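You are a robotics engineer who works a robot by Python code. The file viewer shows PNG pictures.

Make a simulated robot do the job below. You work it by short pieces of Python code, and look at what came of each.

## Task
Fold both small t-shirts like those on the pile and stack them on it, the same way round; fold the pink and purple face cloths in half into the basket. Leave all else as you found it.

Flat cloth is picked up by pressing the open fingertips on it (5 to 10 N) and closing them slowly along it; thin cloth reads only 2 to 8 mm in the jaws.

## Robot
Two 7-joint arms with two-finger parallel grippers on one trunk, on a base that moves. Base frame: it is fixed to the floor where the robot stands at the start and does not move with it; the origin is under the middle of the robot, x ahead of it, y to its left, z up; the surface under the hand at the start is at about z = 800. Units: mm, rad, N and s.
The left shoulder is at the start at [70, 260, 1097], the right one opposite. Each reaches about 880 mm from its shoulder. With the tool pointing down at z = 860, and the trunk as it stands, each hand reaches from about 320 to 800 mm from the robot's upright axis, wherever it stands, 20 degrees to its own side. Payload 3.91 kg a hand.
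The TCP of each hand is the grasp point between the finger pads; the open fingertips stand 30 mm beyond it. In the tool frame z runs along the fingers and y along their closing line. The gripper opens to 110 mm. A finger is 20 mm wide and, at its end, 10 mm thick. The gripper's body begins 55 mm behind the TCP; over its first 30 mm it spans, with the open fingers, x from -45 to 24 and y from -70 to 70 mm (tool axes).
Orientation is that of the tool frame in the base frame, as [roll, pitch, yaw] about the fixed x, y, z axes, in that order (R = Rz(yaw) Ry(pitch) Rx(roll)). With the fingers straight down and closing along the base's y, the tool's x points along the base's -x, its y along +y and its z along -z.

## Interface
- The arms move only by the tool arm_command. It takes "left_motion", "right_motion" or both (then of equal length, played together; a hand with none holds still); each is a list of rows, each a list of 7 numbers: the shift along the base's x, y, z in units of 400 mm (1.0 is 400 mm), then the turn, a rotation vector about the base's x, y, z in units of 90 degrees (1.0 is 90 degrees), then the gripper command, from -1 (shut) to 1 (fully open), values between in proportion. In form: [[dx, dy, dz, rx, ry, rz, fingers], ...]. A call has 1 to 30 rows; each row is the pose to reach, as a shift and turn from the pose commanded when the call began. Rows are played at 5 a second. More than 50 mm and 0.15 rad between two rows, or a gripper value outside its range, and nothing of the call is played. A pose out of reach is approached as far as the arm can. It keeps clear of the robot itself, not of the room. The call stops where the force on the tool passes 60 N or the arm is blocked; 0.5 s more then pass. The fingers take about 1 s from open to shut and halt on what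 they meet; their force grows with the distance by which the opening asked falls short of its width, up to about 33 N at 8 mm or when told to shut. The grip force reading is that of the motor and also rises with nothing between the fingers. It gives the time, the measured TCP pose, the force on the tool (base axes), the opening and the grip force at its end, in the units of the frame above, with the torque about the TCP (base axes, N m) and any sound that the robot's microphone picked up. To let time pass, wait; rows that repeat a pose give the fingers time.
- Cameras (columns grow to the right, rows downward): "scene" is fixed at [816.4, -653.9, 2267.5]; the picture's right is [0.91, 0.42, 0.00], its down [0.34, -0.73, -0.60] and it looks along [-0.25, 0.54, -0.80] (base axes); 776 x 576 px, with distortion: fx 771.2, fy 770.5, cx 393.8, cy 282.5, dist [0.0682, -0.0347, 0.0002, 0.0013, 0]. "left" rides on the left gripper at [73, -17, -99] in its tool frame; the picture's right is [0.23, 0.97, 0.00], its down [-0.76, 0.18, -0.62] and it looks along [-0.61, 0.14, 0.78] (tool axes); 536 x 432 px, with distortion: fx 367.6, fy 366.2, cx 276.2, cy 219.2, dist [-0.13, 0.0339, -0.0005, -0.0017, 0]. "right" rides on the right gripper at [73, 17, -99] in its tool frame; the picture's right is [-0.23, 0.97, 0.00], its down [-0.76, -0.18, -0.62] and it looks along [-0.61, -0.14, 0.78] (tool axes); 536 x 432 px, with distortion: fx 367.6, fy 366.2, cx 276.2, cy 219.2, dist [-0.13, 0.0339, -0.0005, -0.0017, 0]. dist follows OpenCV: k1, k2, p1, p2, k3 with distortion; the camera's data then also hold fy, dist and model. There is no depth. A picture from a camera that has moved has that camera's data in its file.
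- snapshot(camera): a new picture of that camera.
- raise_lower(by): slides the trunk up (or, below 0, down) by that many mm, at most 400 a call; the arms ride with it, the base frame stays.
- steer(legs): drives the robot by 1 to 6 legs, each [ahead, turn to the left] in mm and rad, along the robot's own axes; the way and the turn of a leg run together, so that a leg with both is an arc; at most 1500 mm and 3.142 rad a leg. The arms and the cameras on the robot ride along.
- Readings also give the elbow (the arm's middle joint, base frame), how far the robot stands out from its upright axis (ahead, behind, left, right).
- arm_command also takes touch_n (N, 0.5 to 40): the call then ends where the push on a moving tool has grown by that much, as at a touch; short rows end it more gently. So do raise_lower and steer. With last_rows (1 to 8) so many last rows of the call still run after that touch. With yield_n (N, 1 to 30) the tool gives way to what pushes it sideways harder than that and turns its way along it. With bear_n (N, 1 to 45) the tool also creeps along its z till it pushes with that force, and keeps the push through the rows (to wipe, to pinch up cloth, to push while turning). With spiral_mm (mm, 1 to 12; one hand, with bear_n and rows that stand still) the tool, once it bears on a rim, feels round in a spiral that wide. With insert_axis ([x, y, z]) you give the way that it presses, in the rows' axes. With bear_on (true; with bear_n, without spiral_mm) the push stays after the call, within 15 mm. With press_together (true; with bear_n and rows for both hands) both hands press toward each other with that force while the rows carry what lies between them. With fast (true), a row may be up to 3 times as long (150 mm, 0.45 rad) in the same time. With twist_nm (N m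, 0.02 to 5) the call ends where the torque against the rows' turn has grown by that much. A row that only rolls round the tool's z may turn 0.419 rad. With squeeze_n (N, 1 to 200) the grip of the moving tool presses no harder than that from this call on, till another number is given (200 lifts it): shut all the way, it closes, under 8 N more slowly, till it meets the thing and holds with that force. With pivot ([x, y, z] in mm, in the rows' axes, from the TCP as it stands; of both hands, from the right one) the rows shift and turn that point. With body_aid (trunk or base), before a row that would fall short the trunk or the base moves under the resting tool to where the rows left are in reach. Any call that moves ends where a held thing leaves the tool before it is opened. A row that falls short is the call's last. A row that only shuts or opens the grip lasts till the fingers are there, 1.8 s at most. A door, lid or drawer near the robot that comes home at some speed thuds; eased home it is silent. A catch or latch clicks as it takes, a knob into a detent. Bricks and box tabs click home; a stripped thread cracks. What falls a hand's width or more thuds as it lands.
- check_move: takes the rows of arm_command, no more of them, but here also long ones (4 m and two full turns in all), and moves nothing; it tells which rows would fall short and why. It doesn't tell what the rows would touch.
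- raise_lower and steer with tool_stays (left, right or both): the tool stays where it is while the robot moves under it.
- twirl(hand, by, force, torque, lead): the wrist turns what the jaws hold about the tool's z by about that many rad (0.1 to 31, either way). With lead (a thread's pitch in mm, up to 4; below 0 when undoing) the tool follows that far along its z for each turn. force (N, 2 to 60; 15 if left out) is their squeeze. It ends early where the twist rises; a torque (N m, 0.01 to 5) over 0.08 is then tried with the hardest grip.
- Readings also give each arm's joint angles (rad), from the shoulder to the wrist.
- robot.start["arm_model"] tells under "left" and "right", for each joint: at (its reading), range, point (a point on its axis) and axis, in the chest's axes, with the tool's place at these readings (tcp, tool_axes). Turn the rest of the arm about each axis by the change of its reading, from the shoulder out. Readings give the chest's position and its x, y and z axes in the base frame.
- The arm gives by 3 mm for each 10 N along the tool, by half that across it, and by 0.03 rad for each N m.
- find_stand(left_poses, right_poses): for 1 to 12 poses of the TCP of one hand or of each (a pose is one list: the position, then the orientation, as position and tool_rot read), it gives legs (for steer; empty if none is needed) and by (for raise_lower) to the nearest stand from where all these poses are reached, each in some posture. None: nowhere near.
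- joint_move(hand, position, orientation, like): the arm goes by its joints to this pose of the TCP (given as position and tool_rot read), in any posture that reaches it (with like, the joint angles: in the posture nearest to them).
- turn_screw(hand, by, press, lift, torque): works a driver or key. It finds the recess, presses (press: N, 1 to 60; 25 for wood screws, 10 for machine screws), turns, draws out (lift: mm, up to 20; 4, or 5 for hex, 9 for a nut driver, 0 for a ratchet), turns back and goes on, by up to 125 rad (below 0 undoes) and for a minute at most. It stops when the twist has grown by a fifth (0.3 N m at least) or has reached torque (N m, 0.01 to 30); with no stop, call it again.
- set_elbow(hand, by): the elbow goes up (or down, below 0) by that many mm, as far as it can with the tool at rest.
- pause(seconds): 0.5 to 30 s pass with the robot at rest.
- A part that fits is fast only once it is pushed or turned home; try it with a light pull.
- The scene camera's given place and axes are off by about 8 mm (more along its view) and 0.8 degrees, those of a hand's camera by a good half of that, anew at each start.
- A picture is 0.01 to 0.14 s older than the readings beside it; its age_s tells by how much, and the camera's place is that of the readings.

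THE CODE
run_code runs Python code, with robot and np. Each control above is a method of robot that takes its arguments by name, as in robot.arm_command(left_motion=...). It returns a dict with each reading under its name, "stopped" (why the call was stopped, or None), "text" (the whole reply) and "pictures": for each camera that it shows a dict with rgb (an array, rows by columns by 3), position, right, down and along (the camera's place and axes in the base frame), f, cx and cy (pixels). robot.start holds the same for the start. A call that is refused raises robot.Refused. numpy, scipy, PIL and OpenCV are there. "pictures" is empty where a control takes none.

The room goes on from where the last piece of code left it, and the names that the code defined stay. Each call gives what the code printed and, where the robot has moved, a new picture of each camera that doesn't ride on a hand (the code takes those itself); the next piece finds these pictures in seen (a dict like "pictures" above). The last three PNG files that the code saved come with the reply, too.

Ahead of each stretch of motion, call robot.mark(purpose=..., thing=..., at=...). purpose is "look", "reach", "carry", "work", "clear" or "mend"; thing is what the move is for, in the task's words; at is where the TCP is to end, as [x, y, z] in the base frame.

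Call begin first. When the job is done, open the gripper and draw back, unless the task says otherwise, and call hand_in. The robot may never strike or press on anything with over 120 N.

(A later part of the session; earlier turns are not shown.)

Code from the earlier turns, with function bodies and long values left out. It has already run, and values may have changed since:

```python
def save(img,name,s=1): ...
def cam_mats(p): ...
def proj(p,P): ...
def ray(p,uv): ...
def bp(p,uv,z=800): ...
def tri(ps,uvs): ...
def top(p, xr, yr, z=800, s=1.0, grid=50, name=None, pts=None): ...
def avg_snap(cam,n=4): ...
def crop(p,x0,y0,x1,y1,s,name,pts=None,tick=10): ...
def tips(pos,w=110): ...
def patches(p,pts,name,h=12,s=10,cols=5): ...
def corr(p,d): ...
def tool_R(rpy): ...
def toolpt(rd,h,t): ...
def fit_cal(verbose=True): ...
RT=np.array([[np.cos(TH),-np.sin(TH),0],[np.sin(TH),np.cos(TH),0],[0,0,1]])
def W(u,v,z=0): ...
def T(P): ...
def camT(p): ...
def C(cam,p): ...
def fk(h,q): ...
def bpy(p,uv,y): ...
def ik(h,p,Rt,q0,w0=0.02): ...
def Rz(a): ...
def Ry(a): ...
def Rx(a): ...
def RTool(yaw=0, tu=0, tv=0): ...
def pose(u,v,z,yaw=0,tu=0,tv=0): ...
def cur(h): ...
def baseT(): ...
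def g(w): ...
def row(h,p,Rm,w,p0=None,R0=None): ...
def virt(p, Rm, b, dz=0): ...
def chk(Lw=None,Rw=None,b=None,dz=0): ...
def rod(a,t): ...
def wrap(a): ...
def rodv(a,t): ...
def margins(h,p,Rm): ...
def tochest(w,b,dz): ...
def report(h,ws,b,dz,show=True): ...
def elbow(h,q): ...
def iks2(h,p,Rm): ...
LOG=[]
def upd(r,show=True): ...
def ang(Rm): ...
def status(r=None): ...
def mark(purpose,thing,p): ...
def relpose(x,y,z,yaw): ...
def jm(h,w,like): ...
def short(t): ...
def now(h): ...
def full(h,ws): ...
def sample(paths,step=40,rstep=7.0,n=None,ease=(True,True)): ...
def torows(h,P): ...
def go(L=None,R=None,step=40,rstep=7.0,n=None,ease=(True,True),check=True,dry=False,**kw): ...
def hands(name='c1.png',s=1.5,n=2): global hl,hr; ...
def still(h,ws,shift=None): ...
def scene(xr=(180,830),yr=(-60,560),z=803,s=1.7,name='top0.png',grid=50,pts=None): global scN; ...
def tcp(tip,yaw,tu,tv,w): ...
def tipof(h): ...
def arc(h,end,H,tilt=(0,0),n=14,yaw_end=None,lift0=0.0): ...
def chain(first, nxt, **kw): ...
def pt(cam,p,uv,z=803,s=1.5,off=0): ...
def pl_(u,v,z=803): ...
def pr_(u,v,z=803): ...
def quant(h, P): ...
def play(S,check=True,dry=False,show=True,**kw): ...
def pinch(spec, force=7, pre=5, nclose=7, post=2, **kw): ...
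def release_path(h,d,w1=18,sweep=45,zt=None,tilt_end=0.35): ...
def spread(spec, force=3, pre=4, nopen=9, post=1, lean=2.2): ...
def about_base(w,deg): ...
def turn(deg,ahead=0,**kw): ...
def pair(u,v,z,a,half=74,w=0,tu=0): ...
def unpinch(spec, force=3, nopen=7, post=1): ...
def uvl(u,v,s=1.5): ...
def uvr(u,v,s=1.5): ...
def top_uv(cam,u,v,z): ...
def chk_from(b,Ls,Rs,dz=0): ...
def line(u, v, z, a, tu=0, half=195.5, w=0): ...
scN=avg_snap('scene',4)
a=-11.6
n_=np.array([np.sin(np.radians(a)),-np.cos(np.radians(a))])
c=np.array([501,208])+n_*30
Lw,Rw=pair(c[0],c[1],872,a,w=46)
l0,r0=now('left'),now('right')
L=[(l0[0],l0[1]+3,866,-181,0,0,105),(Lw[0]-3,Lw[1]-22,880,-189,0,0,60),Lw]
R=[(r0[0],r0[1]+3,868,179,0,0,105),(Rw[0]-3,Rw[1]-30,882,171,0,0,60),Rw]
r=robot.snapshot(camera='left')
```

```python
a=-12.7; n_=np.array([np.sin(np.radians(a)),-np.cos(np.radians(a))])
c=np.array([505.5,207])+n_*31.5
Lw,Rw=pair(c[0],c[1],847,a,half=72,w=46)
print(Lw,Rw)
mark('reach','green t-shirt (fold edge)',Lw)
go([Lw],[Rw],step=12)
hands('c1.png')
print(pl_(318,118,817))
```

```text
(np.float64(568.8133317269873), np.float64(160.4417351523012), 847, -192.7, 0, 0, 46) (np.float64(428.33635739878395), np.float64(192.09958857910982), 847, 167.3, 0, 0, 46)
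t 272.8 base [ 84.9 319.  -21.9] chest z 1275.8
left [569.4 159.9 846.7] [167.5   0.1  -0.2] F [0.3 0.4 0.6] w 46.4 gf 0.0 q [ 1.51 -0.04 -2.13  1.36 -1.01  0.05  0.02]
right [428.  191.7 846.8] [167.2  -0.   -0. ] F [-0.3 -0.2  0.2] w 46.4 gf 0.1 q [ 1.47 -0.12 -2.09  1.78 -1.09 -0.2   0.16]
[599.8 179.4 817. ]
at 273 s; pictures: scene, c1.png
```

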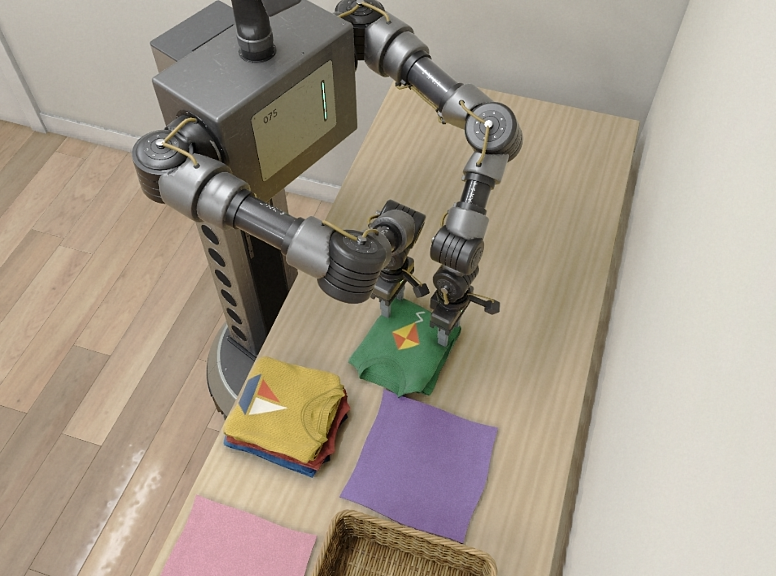

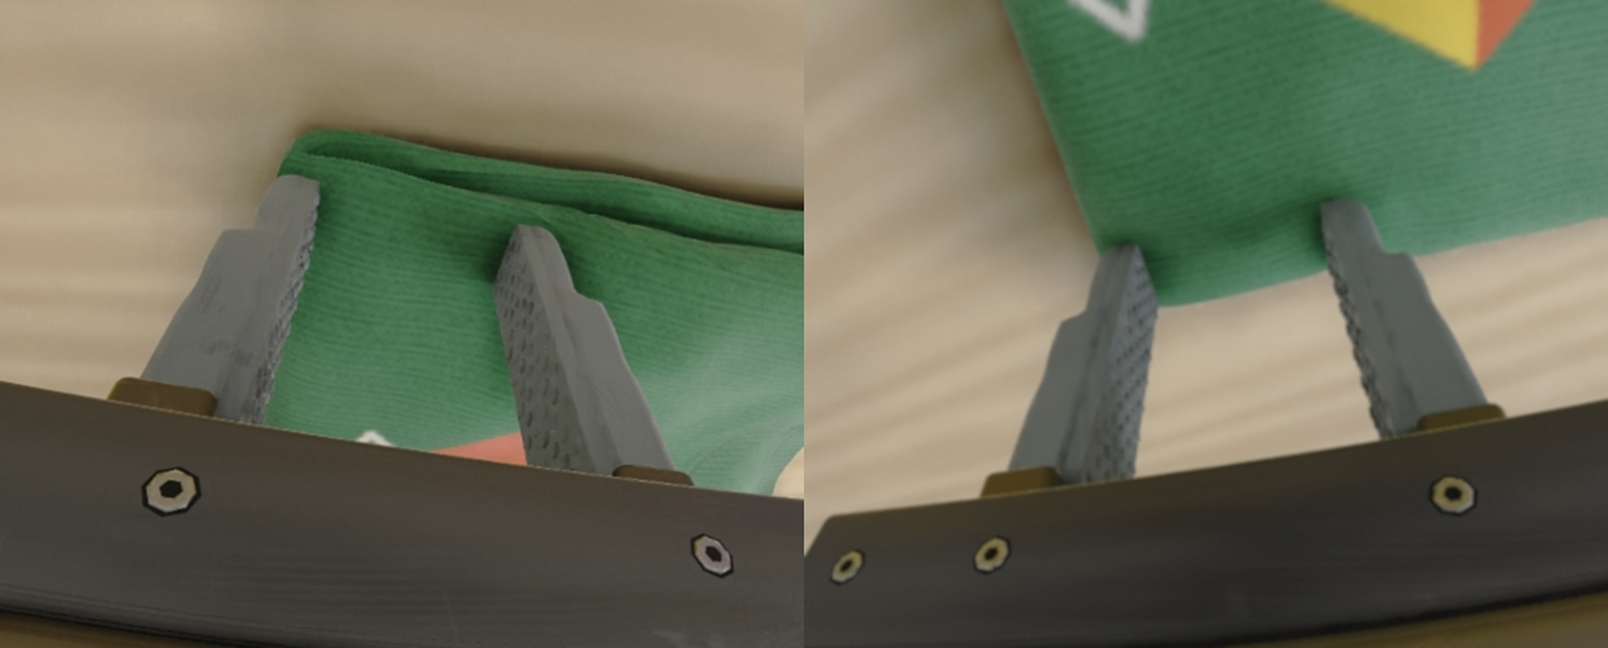

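```python
mark('work','green t-shirt (pinch the fold edge)',(Lw[0]+n_[0]*17,Lw[1]+n_[1]*17,839))
pinch({'left':(n_,0.8,(0,0)),'right':(n_,0.8,(0,0))},force=8,pre=6,nclose=8,post=2)
hands('c1.png')
for i,e in enumerate(LOG[36:48]):
    if 'left_position' in e: print(i+36,e['time'],T(e['left_position']).round(0),e['left_width'],T(e['right_position']).round(0),e['right_width'],T(e['left_wrist_force']).round(0),T(e['right_wrist_force']).round(0), ang(RT.T@tool_R(e['left_tool_rot'])).round(0), np.round(e['left_joint angles'],2),np.round(e['right_joint angles'],2))
```

```text
t 277.6 base [ 84.9 319.  -21.9] chest z 1275.8
left [565.3 144.2 839.9] [167.2   0.5  -0. ] F [-0.5  1.9  8.4] w 10.4 gf 12.6 q [ 1.48 -0.09 -2.13  1.28 -1.01  0.06  0.  ]
right [425.1 177.1 838.4] [167.1   0.3   0.3] F [0.8 1.8 7.6] w 7.9 gf 14.0 q [ 1.46 -0.08 -2.1   1.79 -1.08 -0.22  0.12]
36 132.7 [563. 166. 839.] 7.6 [415. 166. 839.] 7.6 [-0.  3.  8.] [1. 2. 8.] [180.  -0.   0.] [ 1.46  0.02 -2.05  1.4  -1.08 -0.03  0.19] [ 1.47 -0.09 -2.12  1.83 -1.06 -0.23 -0.05]
37 134.6 [564. 135. 932.] 7.6 [415. 133. 932.] 7.6 [-0.  0. -1.] [ 0.  0. -0.] [-180.   -0.   -0.] [ 1.61 -0.01 -1.94  1.45 -1.21  0.09  0.26] [ 1.66  0.01 -1.99  2.04 -1.16 -0.1   0.06]
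38 139.6 [ 597.  174. 1052.] 7.2 [ 670.   45. 1052.] 6.8 [ 1. -0. -0.] [-0. -0. -0.] [-61.  -0.   0.] [ 1.88  0.12 -1.94  1.59 -1.24  0.3   2.34] [ 1.9  -0.22 -2.43  0.92 -0.93  0.79 -2.75]
39 142.5 [ 471.  -62. 1051.] 6.8 [ 472. -210. 1052.] 6.8 [ 1. -1. -1.] [-0.  0. -0.] [-90.  -0.   0.] [ 1.88  0.12 -1.94  1.59 -1.24  0.3   2.34] [ 1.9  -0.22 -2.43  0.92 -0.93  0.79 -2.74]
40 147.4 [263. -63. 881.] 7.2 [ 265. -210.  882.] 7.2 [ 9. -0. 18.] [ 7. -0. 14.] [-90.   1.  -1.] [ 1.49 -0.3  -1.96  1.48 -1.2  -0.06  2.66] [ 1.68  0.33 -2.28  1.7  -0.87  0.01 -2.67]
41 149.4 [258. -66. 885.] 6.8 [ 245. -214.  885.] 6.8 [1. 1. 2.] [2. 1. 2.] [-95.  -1.   1.] [ 1.5  -0.31 -1.96  1.46 -1.2  -0.01  2.56] [ 1.69  0.36 -2.28  1.74 -0.9   0.01 -2.59]
42 151.1 [244. -65. 883.] 45.7 [ 235. -213.  882.] 45.4 [0. 0. 1.] [-0. -0.  1.] [-95.  -0.   1.] [ 1.49 -0.34 -1.96  1.45 -1.2  -0.02  2.58] [ 1.69  0.38 -2.29  1.77 -0.9  -0.01 -2.58]
43 153.0 [284. -20. 984.] 46.1 [ 274. -203.  984.] 45.4 [ 0. -0. -0.] [-0. -0. -0.] [-100.   -0.    0.] [ 1.73 -0.17 -1.84  1.85 -1.24  0.08  2.7 ] [ 1.82  0.38 -2.08  1.81 -1.11  0.13 -2.08]
44 155.1 [286. -70. 891.] 0.0 [ 281. -210.  891.] 0.0 [ 0. -0.  0.] [-0. -0.  0.] [-90.  -2.   0.] [ 1.54 -0.24 -1.98  1.49 -1.14  0.02  2.61] [ 1.66  0.28 -2.2   1.62 -1.    0.07 -2.69]
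45 163.2 [255. -70. 884.] 63.4 [ 253. -210.  886.] 58.3 [1. 0. 4.] [ 0. -0.  1.] [-90.  -2.  -0.] [ 1.5  -0.31 -1.97  1.46 -1.15 -0.01  2.65] [ 1.66  0.35 -2.22  1.71 -0.98  0.02 -2.67]
46 165.6 [325.  25. 988.] 39.6 [ 273. -250.  990.] 40.3 [0. 0. 0.] [-0.  0. -0.] [-130.   -0.    0.] [ 1.75 -0.03 -1.86  2.05 -1.23  0.03  2.22] [ 1.8   0.42 -2.06  1.66 -1.17  0.18 -2.  ]
47 169.0 [ 335. -130.  892.] 99.7 [ 214. -330.  999.] 36.4 [0. 0. 0.] [-0.  0. -0.] [-180.    0.    0.] [ 1.56 -0.3  -2.07  1.17 -1.1   0.18  0.82] [ 1.79  0.59 -2.02  1.54 -1.25  0.19 -0.45]
at 278 s; pictures: scene, c1.png
```

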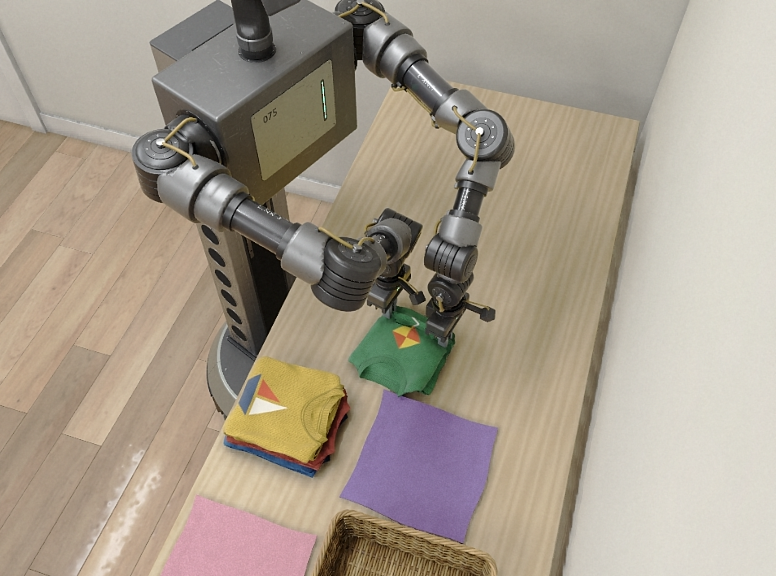

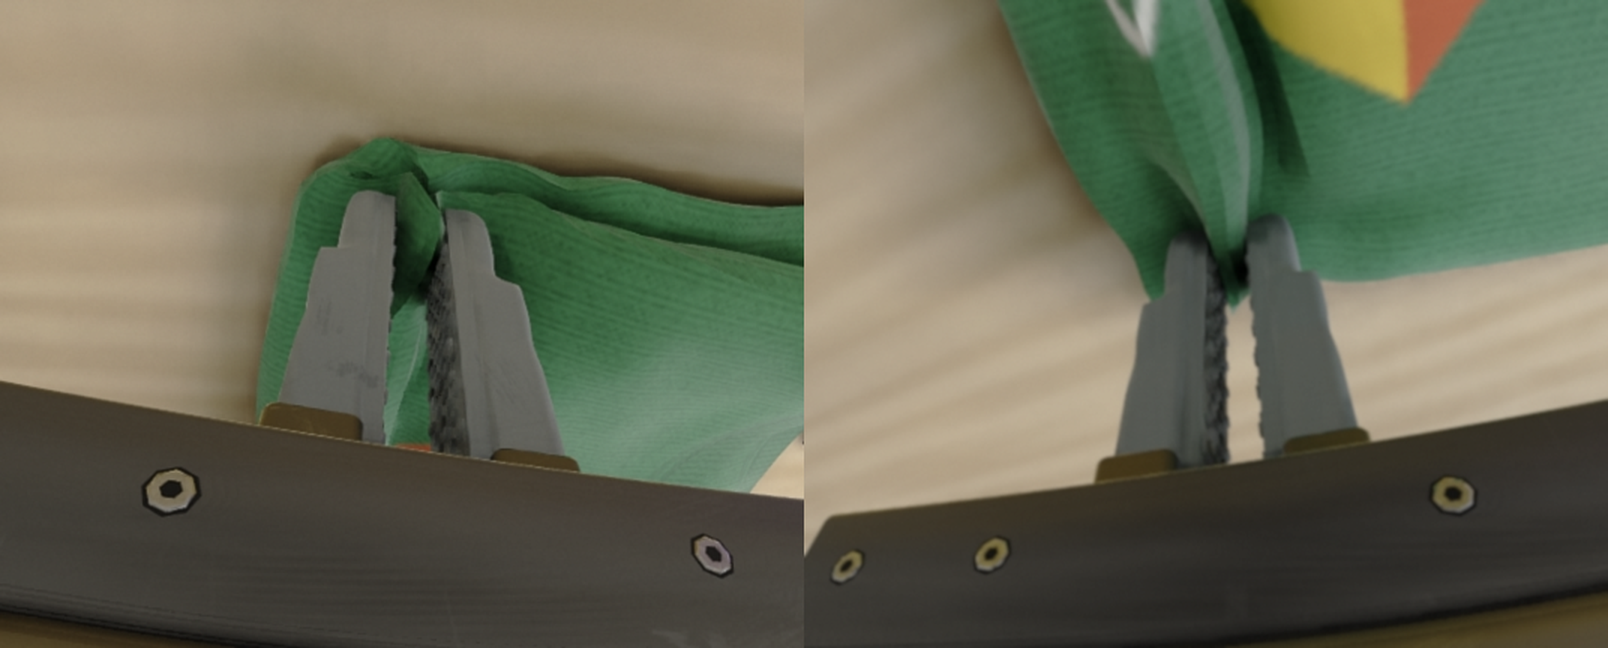

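```python
l0,r0=now('left'),now('right'); c0=(l0[:2]+r0[:2])/2; half=np.linalg.norm(l0[:2]-r0[:2])/2; print(c0,half)
c1=c0+n_*12; c2=c0+n_*55
A1=pair(c1[0],c1[1],885,a,half=half); A2=pair(c2[0],c2[1],965,a,half=half)
mark('carry','green t-shirt',(470,-65,1080))
go([A1[0],A2[0]],[A1[1],A2[1]],step=28)
hands('c1.png')
scN=avg_snap('scene',3); crop(scN,(300,250,520,420),'sc.png',4) if False else save(scN['rgb'][230:450,280:540],'sc.png',4)
```

```text
[495.19  160.653] 72.0466862527347
t 279.4 base [ 84.9 319.  -21.9] chest z 1276.6
left [553.   90.5 961.3] [167.2  -0.2   0.4] F [ 0.1 -0.5 -0.3] w 9.0 gf 15.4 q [ 1.69 -0.18 -1.99  1.27 -1.18  0.24  0.06]
right [412.5 121.  961.6] [167.6   0.   -0.3] F [-0.  -0.2 -0.3] w 7.6 gf 12.6 q [ 1.72  0.09 -1.96  2.12 -1.18 -0.06  0.25]
at 280 s; pictures: scene, c1.png, sc.png
```

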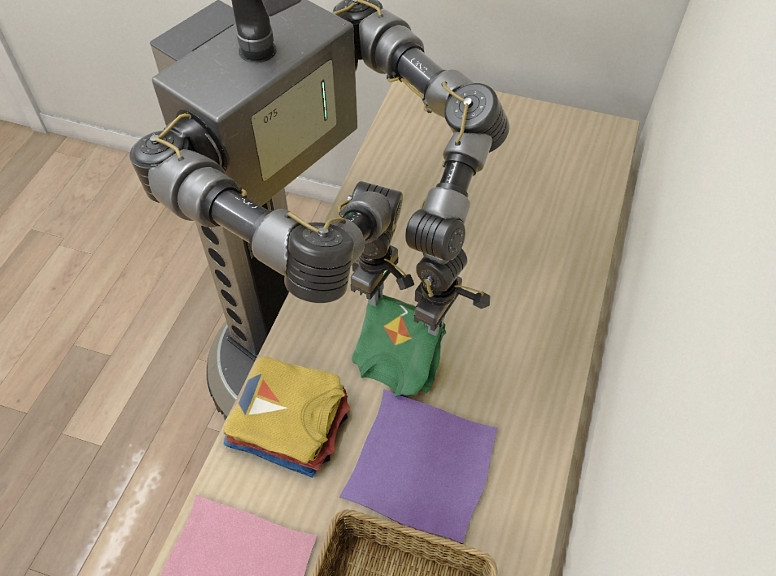

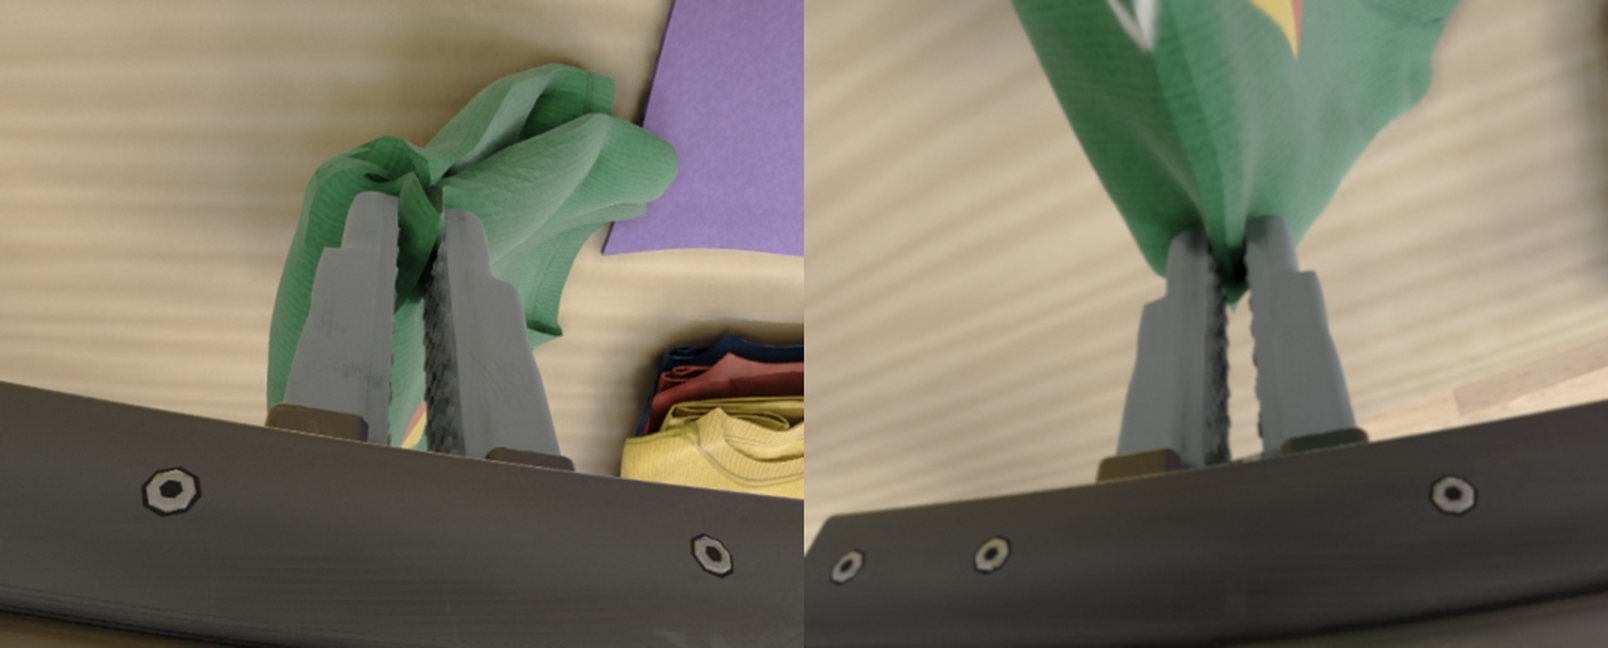

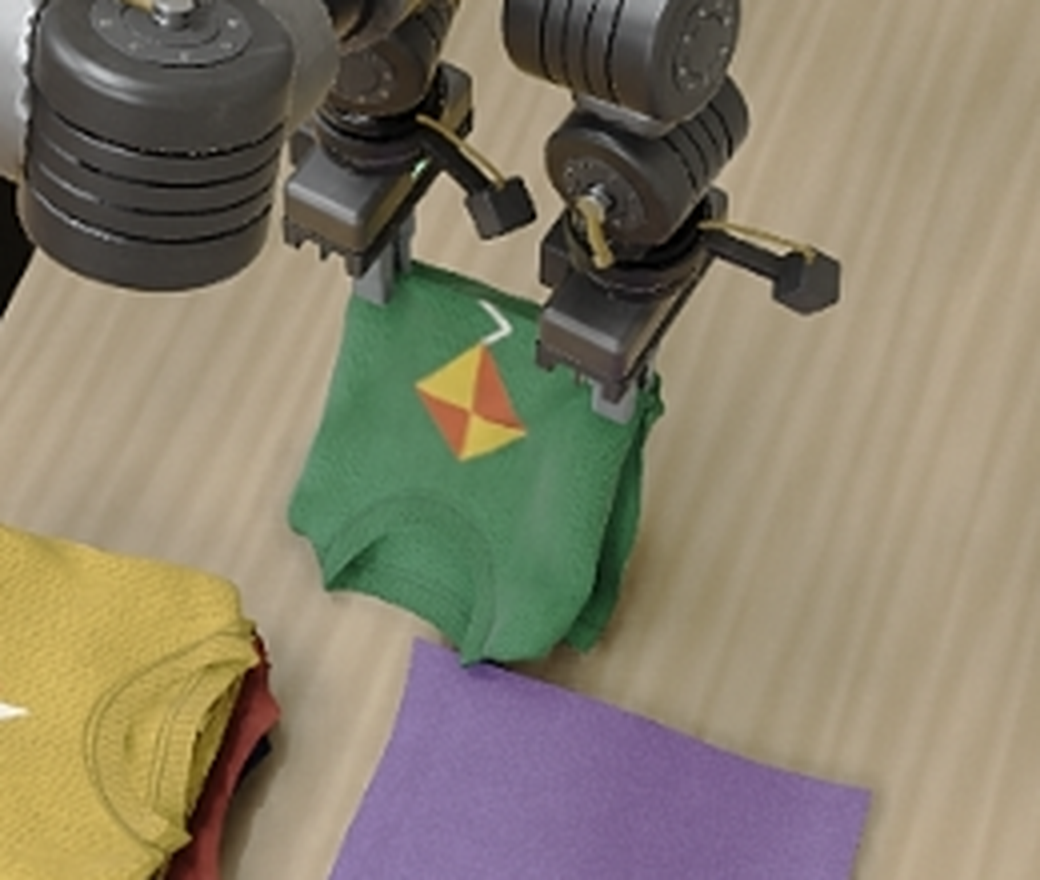

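```python
H=72
lay=[(440,1112),(410,1075),(370,1020),(320,965),(276,925),(260,908)]
for b in [(85,319,-54),(62,338,-54),(62,338,-57),(64,335,-52)]:
    Ls=[pair(u,-133,z,90,H)[0] for u,z in lay]; Rs=[pair(u,-133,z,90,H)[1] for u,z in lay]
    # way there: pair turned step by step
    pre=[pair(520,60,1080,20,H),pair(560,60,1100,60,H)]
    print(b,short(chk([p[0] for p in pre]+Ls,[p[1] for p in pre]+Rs,None)) if False else '', end=' ')
    def back(w,b):
        bu,bv,ba=baseT(); p=Rz(np.radians(ba-b[2]))@np.array([w[0]-b[0],w[1]-b[1],w[2]])+[bu,bv,0]
        return (*p,w[3]+ba-b[2],*w[4:])
    Lb=[back(w,b) for w in Ls]; Rb=[back(w,b) for w in Rs]
    print(np.round(Lb[0],0),np.round(Rb[0],0), short(chk([p[0] for p in pre]+Lb,[p[1] for p in pre]+Rb)))
```

```text
(85, 319, -54)  [ 588.  186. 1112.  -58.    0.    0.    0.] [ 664.   64. 1112.  302.    0.    0.    0.] every row is in reach
(62, 338, -54)  [ 617.  182. 1112.  -58.    0.    0.    0.] [ 694.   60. 1112.  302.    0.    0.    0.] R[3] the arm would meet the other 31.0 mm and 0.192 rad
(62, 338, -57)  [ 624.  210. 1112.  -55.    0.    0.    0.] [ 707.   92. 1112.  305.    0.    0.    0.] R[3] the arm would meet the other 38.0 mm and 0.209 rad
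(64, 335, -52)  [ 609.  165. 1112.  -60.    0.    0.    0.] [ 681.   41. 1112.  300.    0.    0.    0.] R[3] the arm would meet the other 12.0 mm and 0.07 rad
at 280 s; pictures: scene
```

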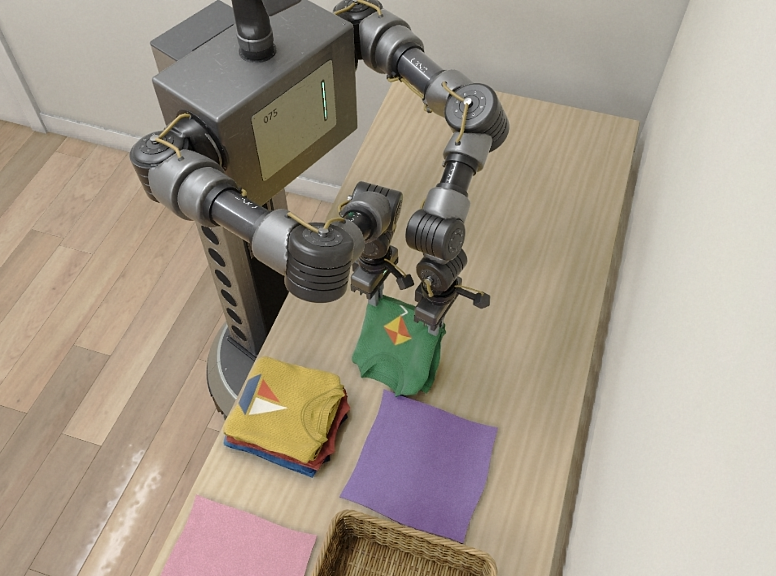

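```python
b=(85,319,-54)
Lp,Rp=[back(w,b) for w in pair(440,-133,1125,90,H)]
cP=(np.array(Lp[:2])+np.array(Rp[:2]))/2; aP=Lp[3]+180; print(cP,aP)
ws=[pair(482,88,1040,-8,H),pair(505,78,1095,18,H),pair(560,85,1120,65,H),pair(cP[0],cP[1],1125,aP,H)]
L=[w[0] for w in ws];R=[w[1] for w in ws]
# sample the pair as one rigid thing, so that the hands keep their distance
def gopair(pts,half,step=35,rstep=7.0,dry=False,ease=(True,True),w=0,**kw):
    l0,r0=now('left'),now('right'); c0=(l0[:3]+r0[:3])/2; d=l0[:2]-r0[:2]; a0=np.degrees(np.arctan2(d[1],d[0]))
    a0+=360*np.round((l0[3]+180-a0)/360)
    P=np.array([[*c0,a0,l0[4],0,0]]+[[*p[:4],(p[4] if len(p)>4 else 0),0,0] for p in pts],float)
    S=sample({'c':P},step,rstep,None,ease)['c']
    LL=np.array([pair(s[0],s[1],s[2],s[3],half,w,s[4])[0] for s in S]); RR=np.array([pair(s[0],s[1],s[2],s[3],half,w,s[4])[1] for s in S])
    return play({'left':LL,'right':RR},dry=dry,**kw)
pts=[(482,88,1040,-8),(505,78,1095,18),(560,85,1120,65),(cP[0],cP[1],1125,aP)]
gopair(pts,H,dry=True)
```

```text
[625.977 125.021] 122.13228044465092
rows 23 CHECK: every row is in reach
at 280 s; pictures: scene
```

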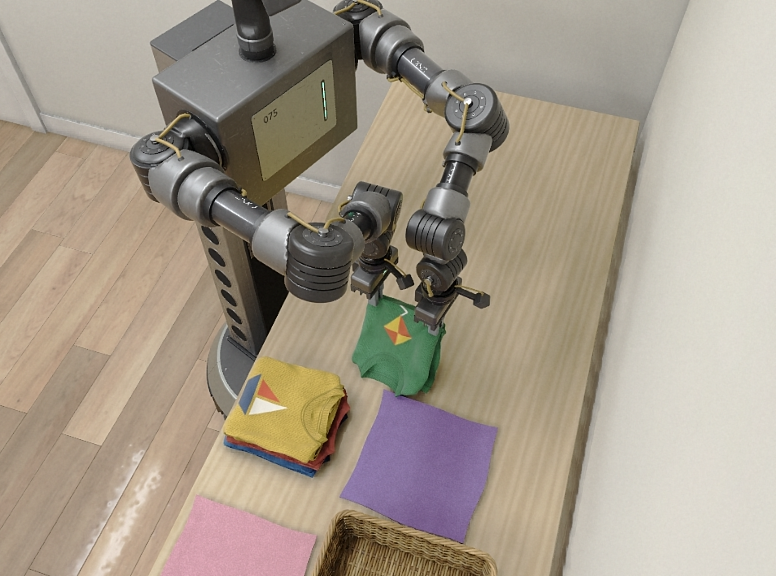

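```python
mark('carry','green t-shirt',pair(440,-133,1125,90,H)[0])
gopair(pts,H)
hands('c1.png')
scN=avg_snap('scene',3); save(scN['rgb'][150:450,300:640],'sc.png',3.2)
```

```text
t 284.7 base [ 84.9 319.  -21.9] chest z 1275.3
left [ 587.4  185.8 1125.1] [-57.8   0.4   0. ] F [ 0.9 -0.4 -0.3] w 6.8 gf 23.0 q [ 2.05  0.11 -1.94  1.64 -1.23  0.45  2.45]
right [ 664.2   64.4 1124.6] [-58.1   0.1  -0.6] F [-0.8  0.1 -0.5] w 5.8 gf 14.5 q [ 2.04 -0.24 -2.42  0.94 -0.99  0.9  -2.82]
at 286 s; pictures: scene, c1.png, sc.png
```

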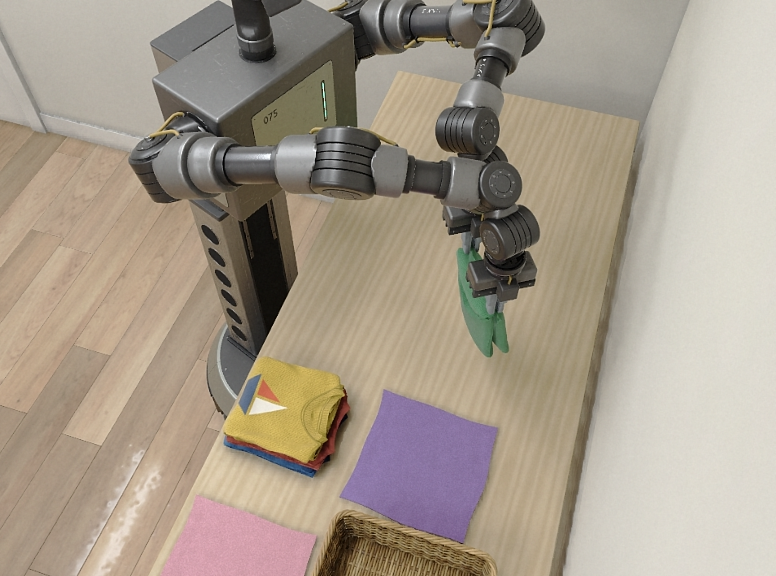

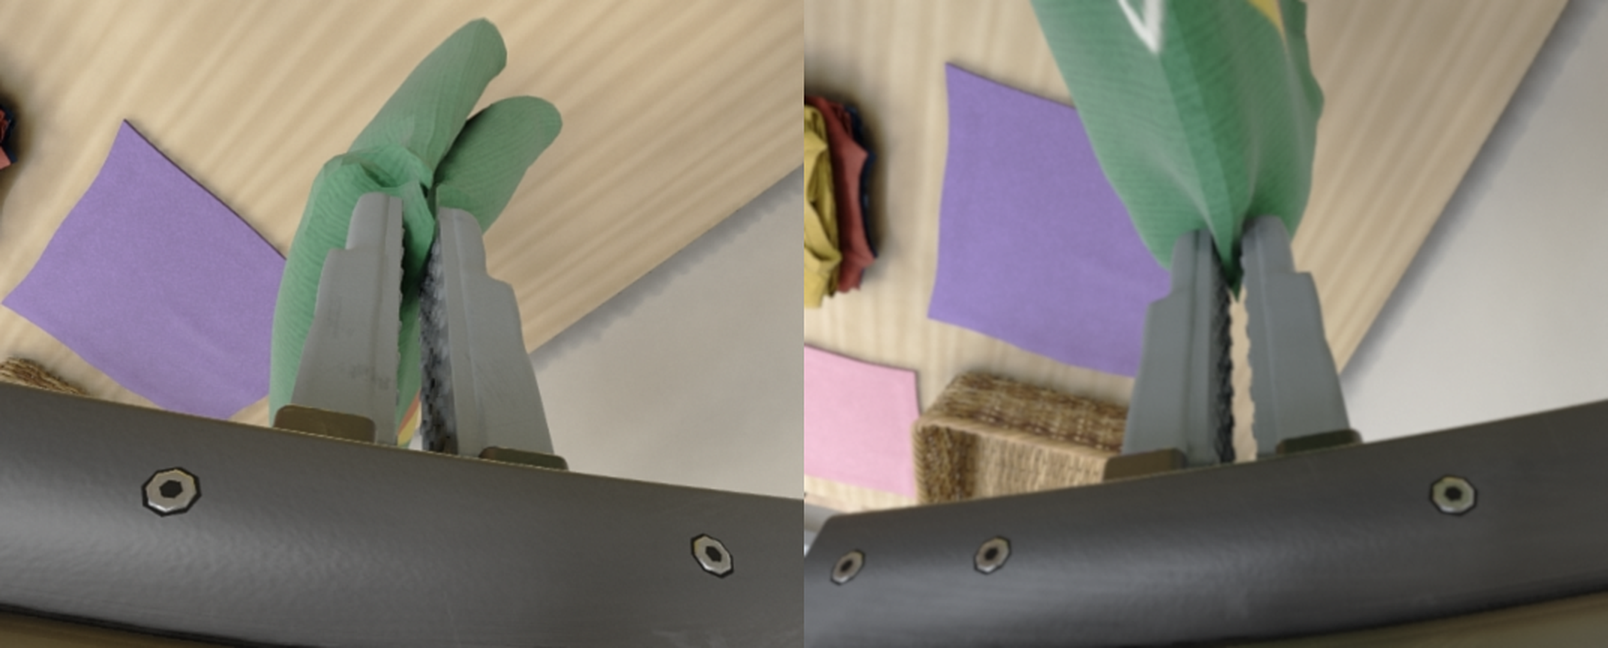

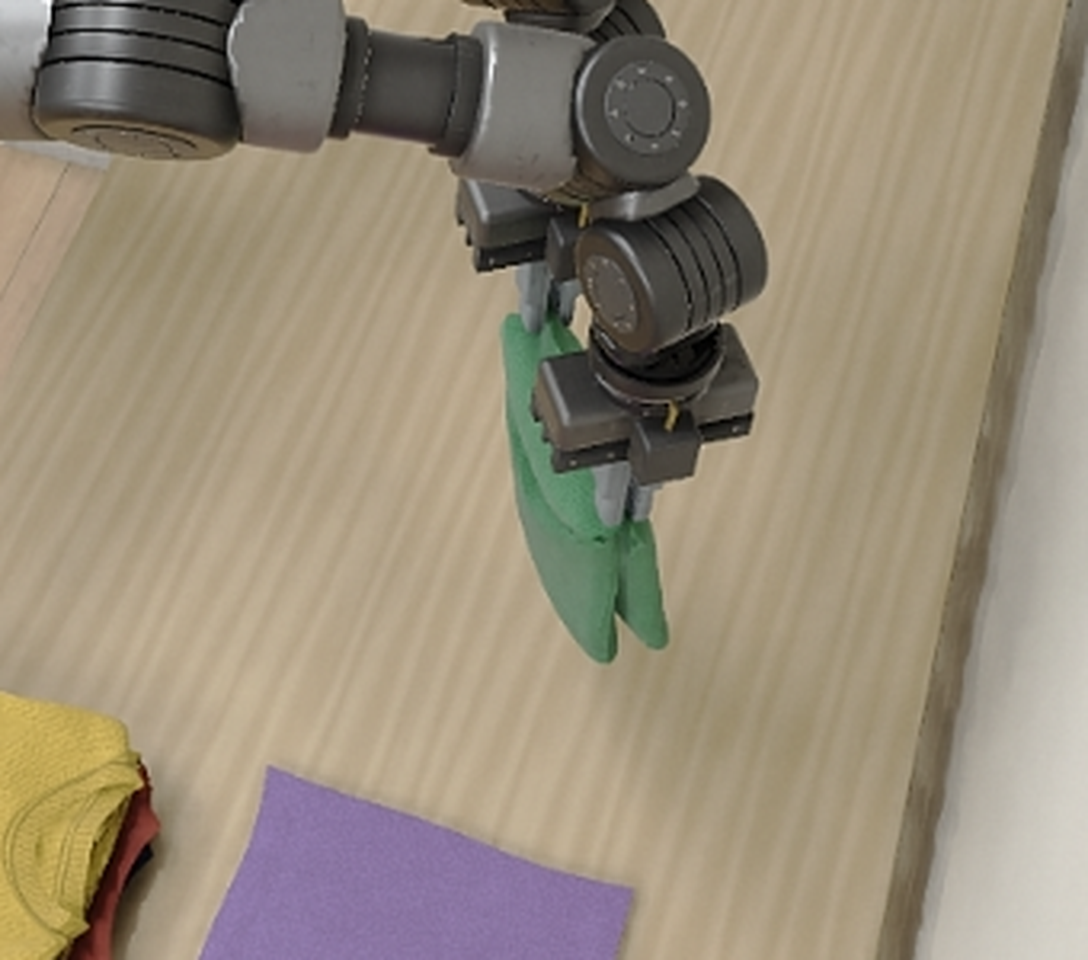

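```python
cs=C('scene',scN)
for nm,px in (('hem',(605/3.2+300,660/3.2+150)),('shoulder',(660/3.2+300,648/3.2+150))):
    for z in (880,900,920,940): print(nm,z,np.round(bp(cs,[px],z),0))
for nm,px in (('hem',(485,22)),('shoulder',(550,105))):
    for z in (880,900,920,940): print('L',nm,z,np.round(pl_(*px,z),0))
```

```text
hem 880 [[672.  94. 880.]]
hem 900 [[672.  82. 900.]]
hem 920 [[673.  69. 920.]]
hem 940 [[674.  57. 940.]]
shoulder 880 [[703. 114. 880.]]
shoulder 900 [[704. 101. 900.]]
shoulder 920 [[704.  89. 920.]]
shoulder 940 [[705.  76. 940.]]
L hem 880 [606. 227. 880.]
L hem 900 [602. 228. 900.]
L hem 920 [598. 228. 920.]
L hem 940 [594. 228. 940.]
L shoulder 880 [668. 225. 880.]
L shoulder 900 [661. 226. 900.]
L shoulder 920 [653. 226. 920.]
L shoulder 940 [646. 227. 940.]
at 286 s; pictures: none, as the robot has not moved
```

```python
mark('carry','green t-shirt',pair(440,-133,1125,90,H)[0])
turn(-32.1)
hands('c1.png')
scene((150,650),(-350,100),865,2,'top0.png',grid=50)
save(scN['rgb'][200:560,160:520],'sc.png',2.8)
```

```text
t 289.5 base [ 80.2 318.6 -53.8] chest z 1275.5
left [ 437.7  -63.2 1125.3] [-89.8   0.4  -0.2] F [ 0.1 -0.7 -0.4] w 6.8 gf 23.1 q [ 2.05  0.11 -1.94  1.64 -1.24  0.45  2.45]
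right [ 437.6 -207.7 1124.8] [-90.2  -0.2  -0.2] F [-0.6  0.3 -0.3] w 5.8 gf 14.5 q [ 2.   -0.24 -2.35  0.87 -1.12  0.87 -2.93]
at 290 s; pictures: scene, c1.png, top0.png, sc.png
```

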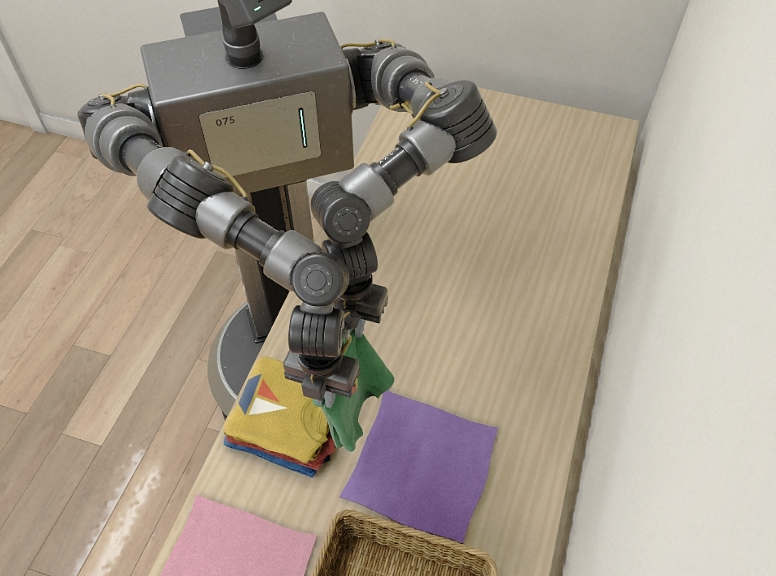

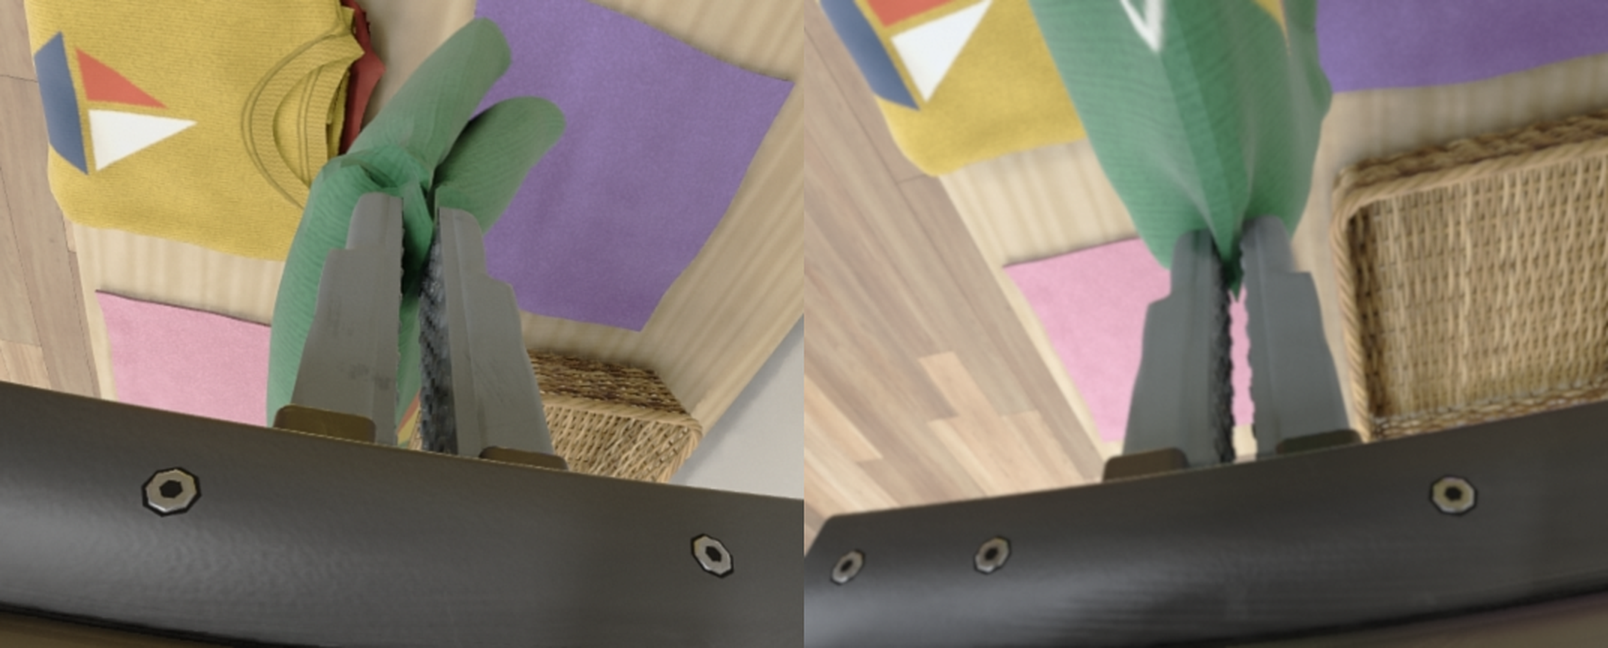

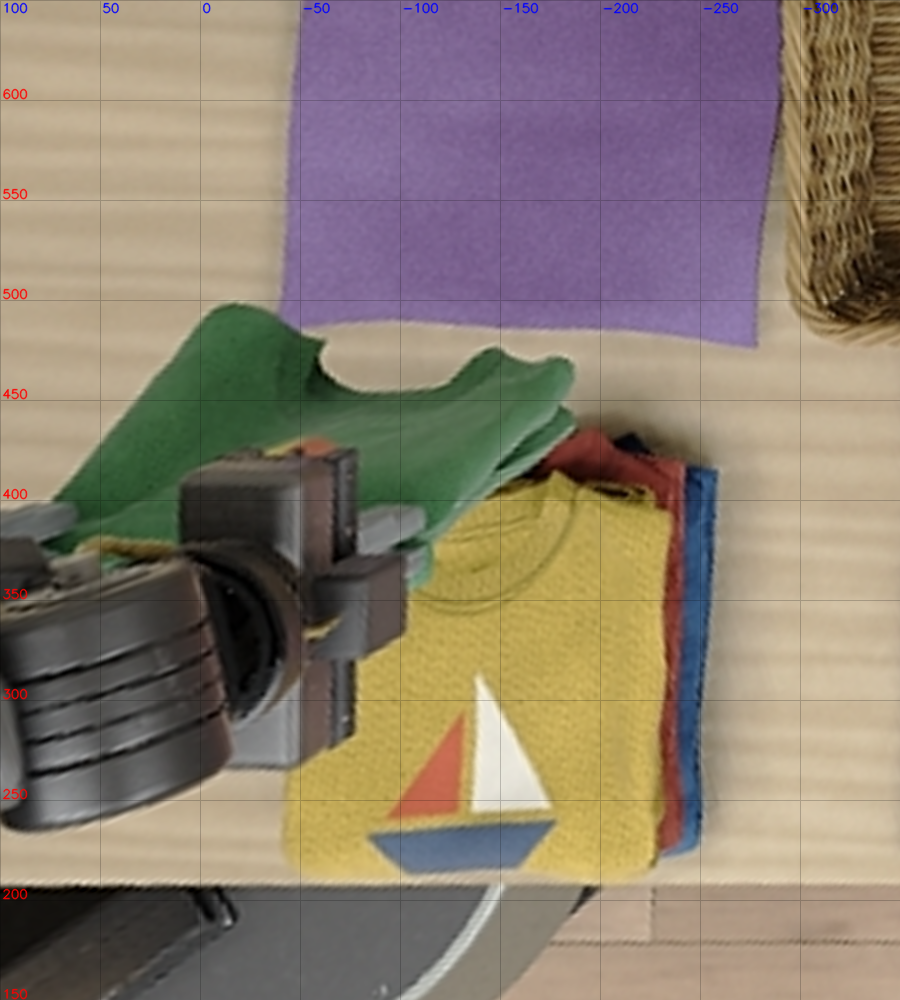

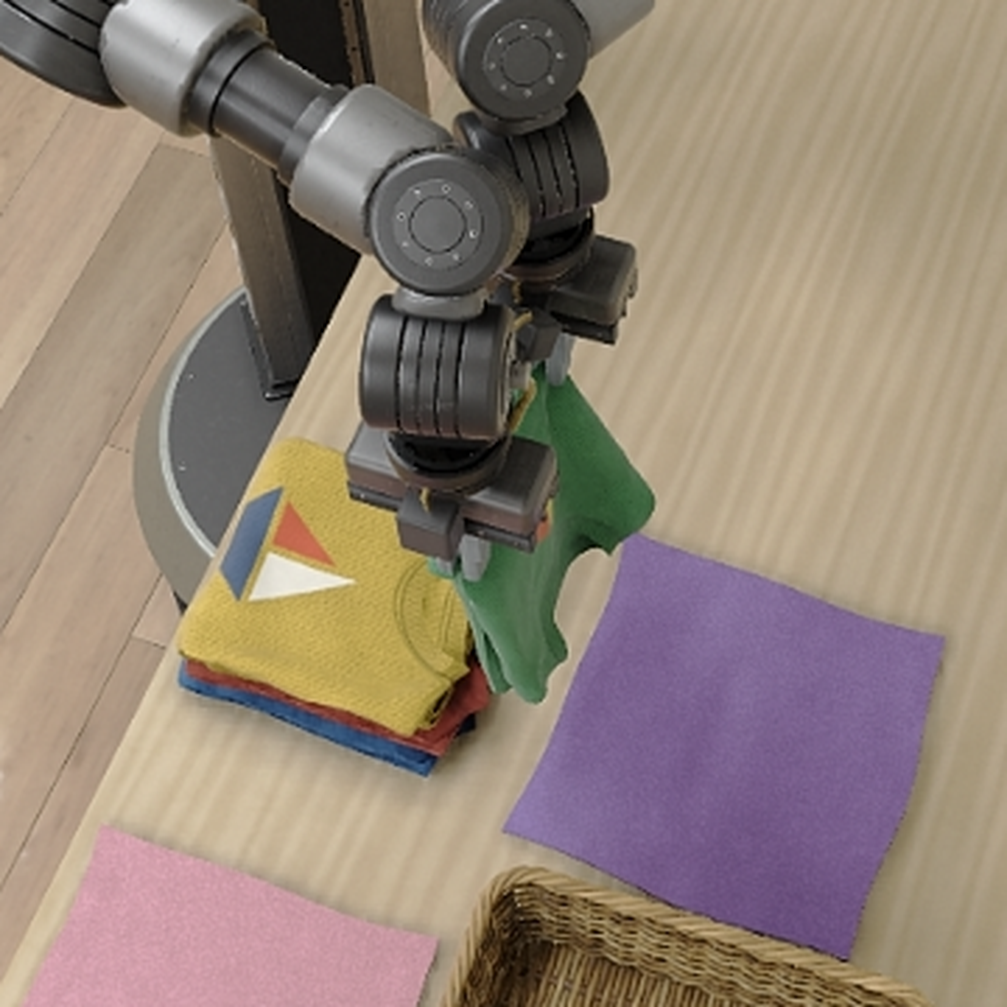

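```python
hl_b,hr_b=hl,hr
pts=[(418,-135,1098,90),(392,-135,1064,90),(348,-135,1018,90),(304,-135,968,90),(274,-135,935,90),(263,-135,916,90)]
mark('carry','green t-shirt onto the pile',pair(263,-135,916,90,H)[0])
gopair(pts,H,step=20)
hands('c1.png')
scene((150,550),(-350,50),885,2.4,'top0.png',grid=50)
save(scN['rgb'][280:520,180:420],'sc.png',4)
```

```text
t 294.3 base [ 80.2 318.6 -53.8] chest z 1276.9
left [263.5 -62.2 916. ] [-90.    0.1  -0.3] F [ 0.6 -0.4  0.6] w 6.8 gf 23.7 q [ 1.6  -0.26 -1.98  1.54 -1.16  0.03  2.74]
right [ 263.2 -206.3  916.2] [-90.2   0.3  -0. ] F [-0.3  0.1  0.1] w 5.8 gf 14.2 q [ 1.74  0.26 -2.26  1.65 -0.92  0.11 -2.71]
at 294 s; pictures: scene, c1.png, top0.png, sc.png
```

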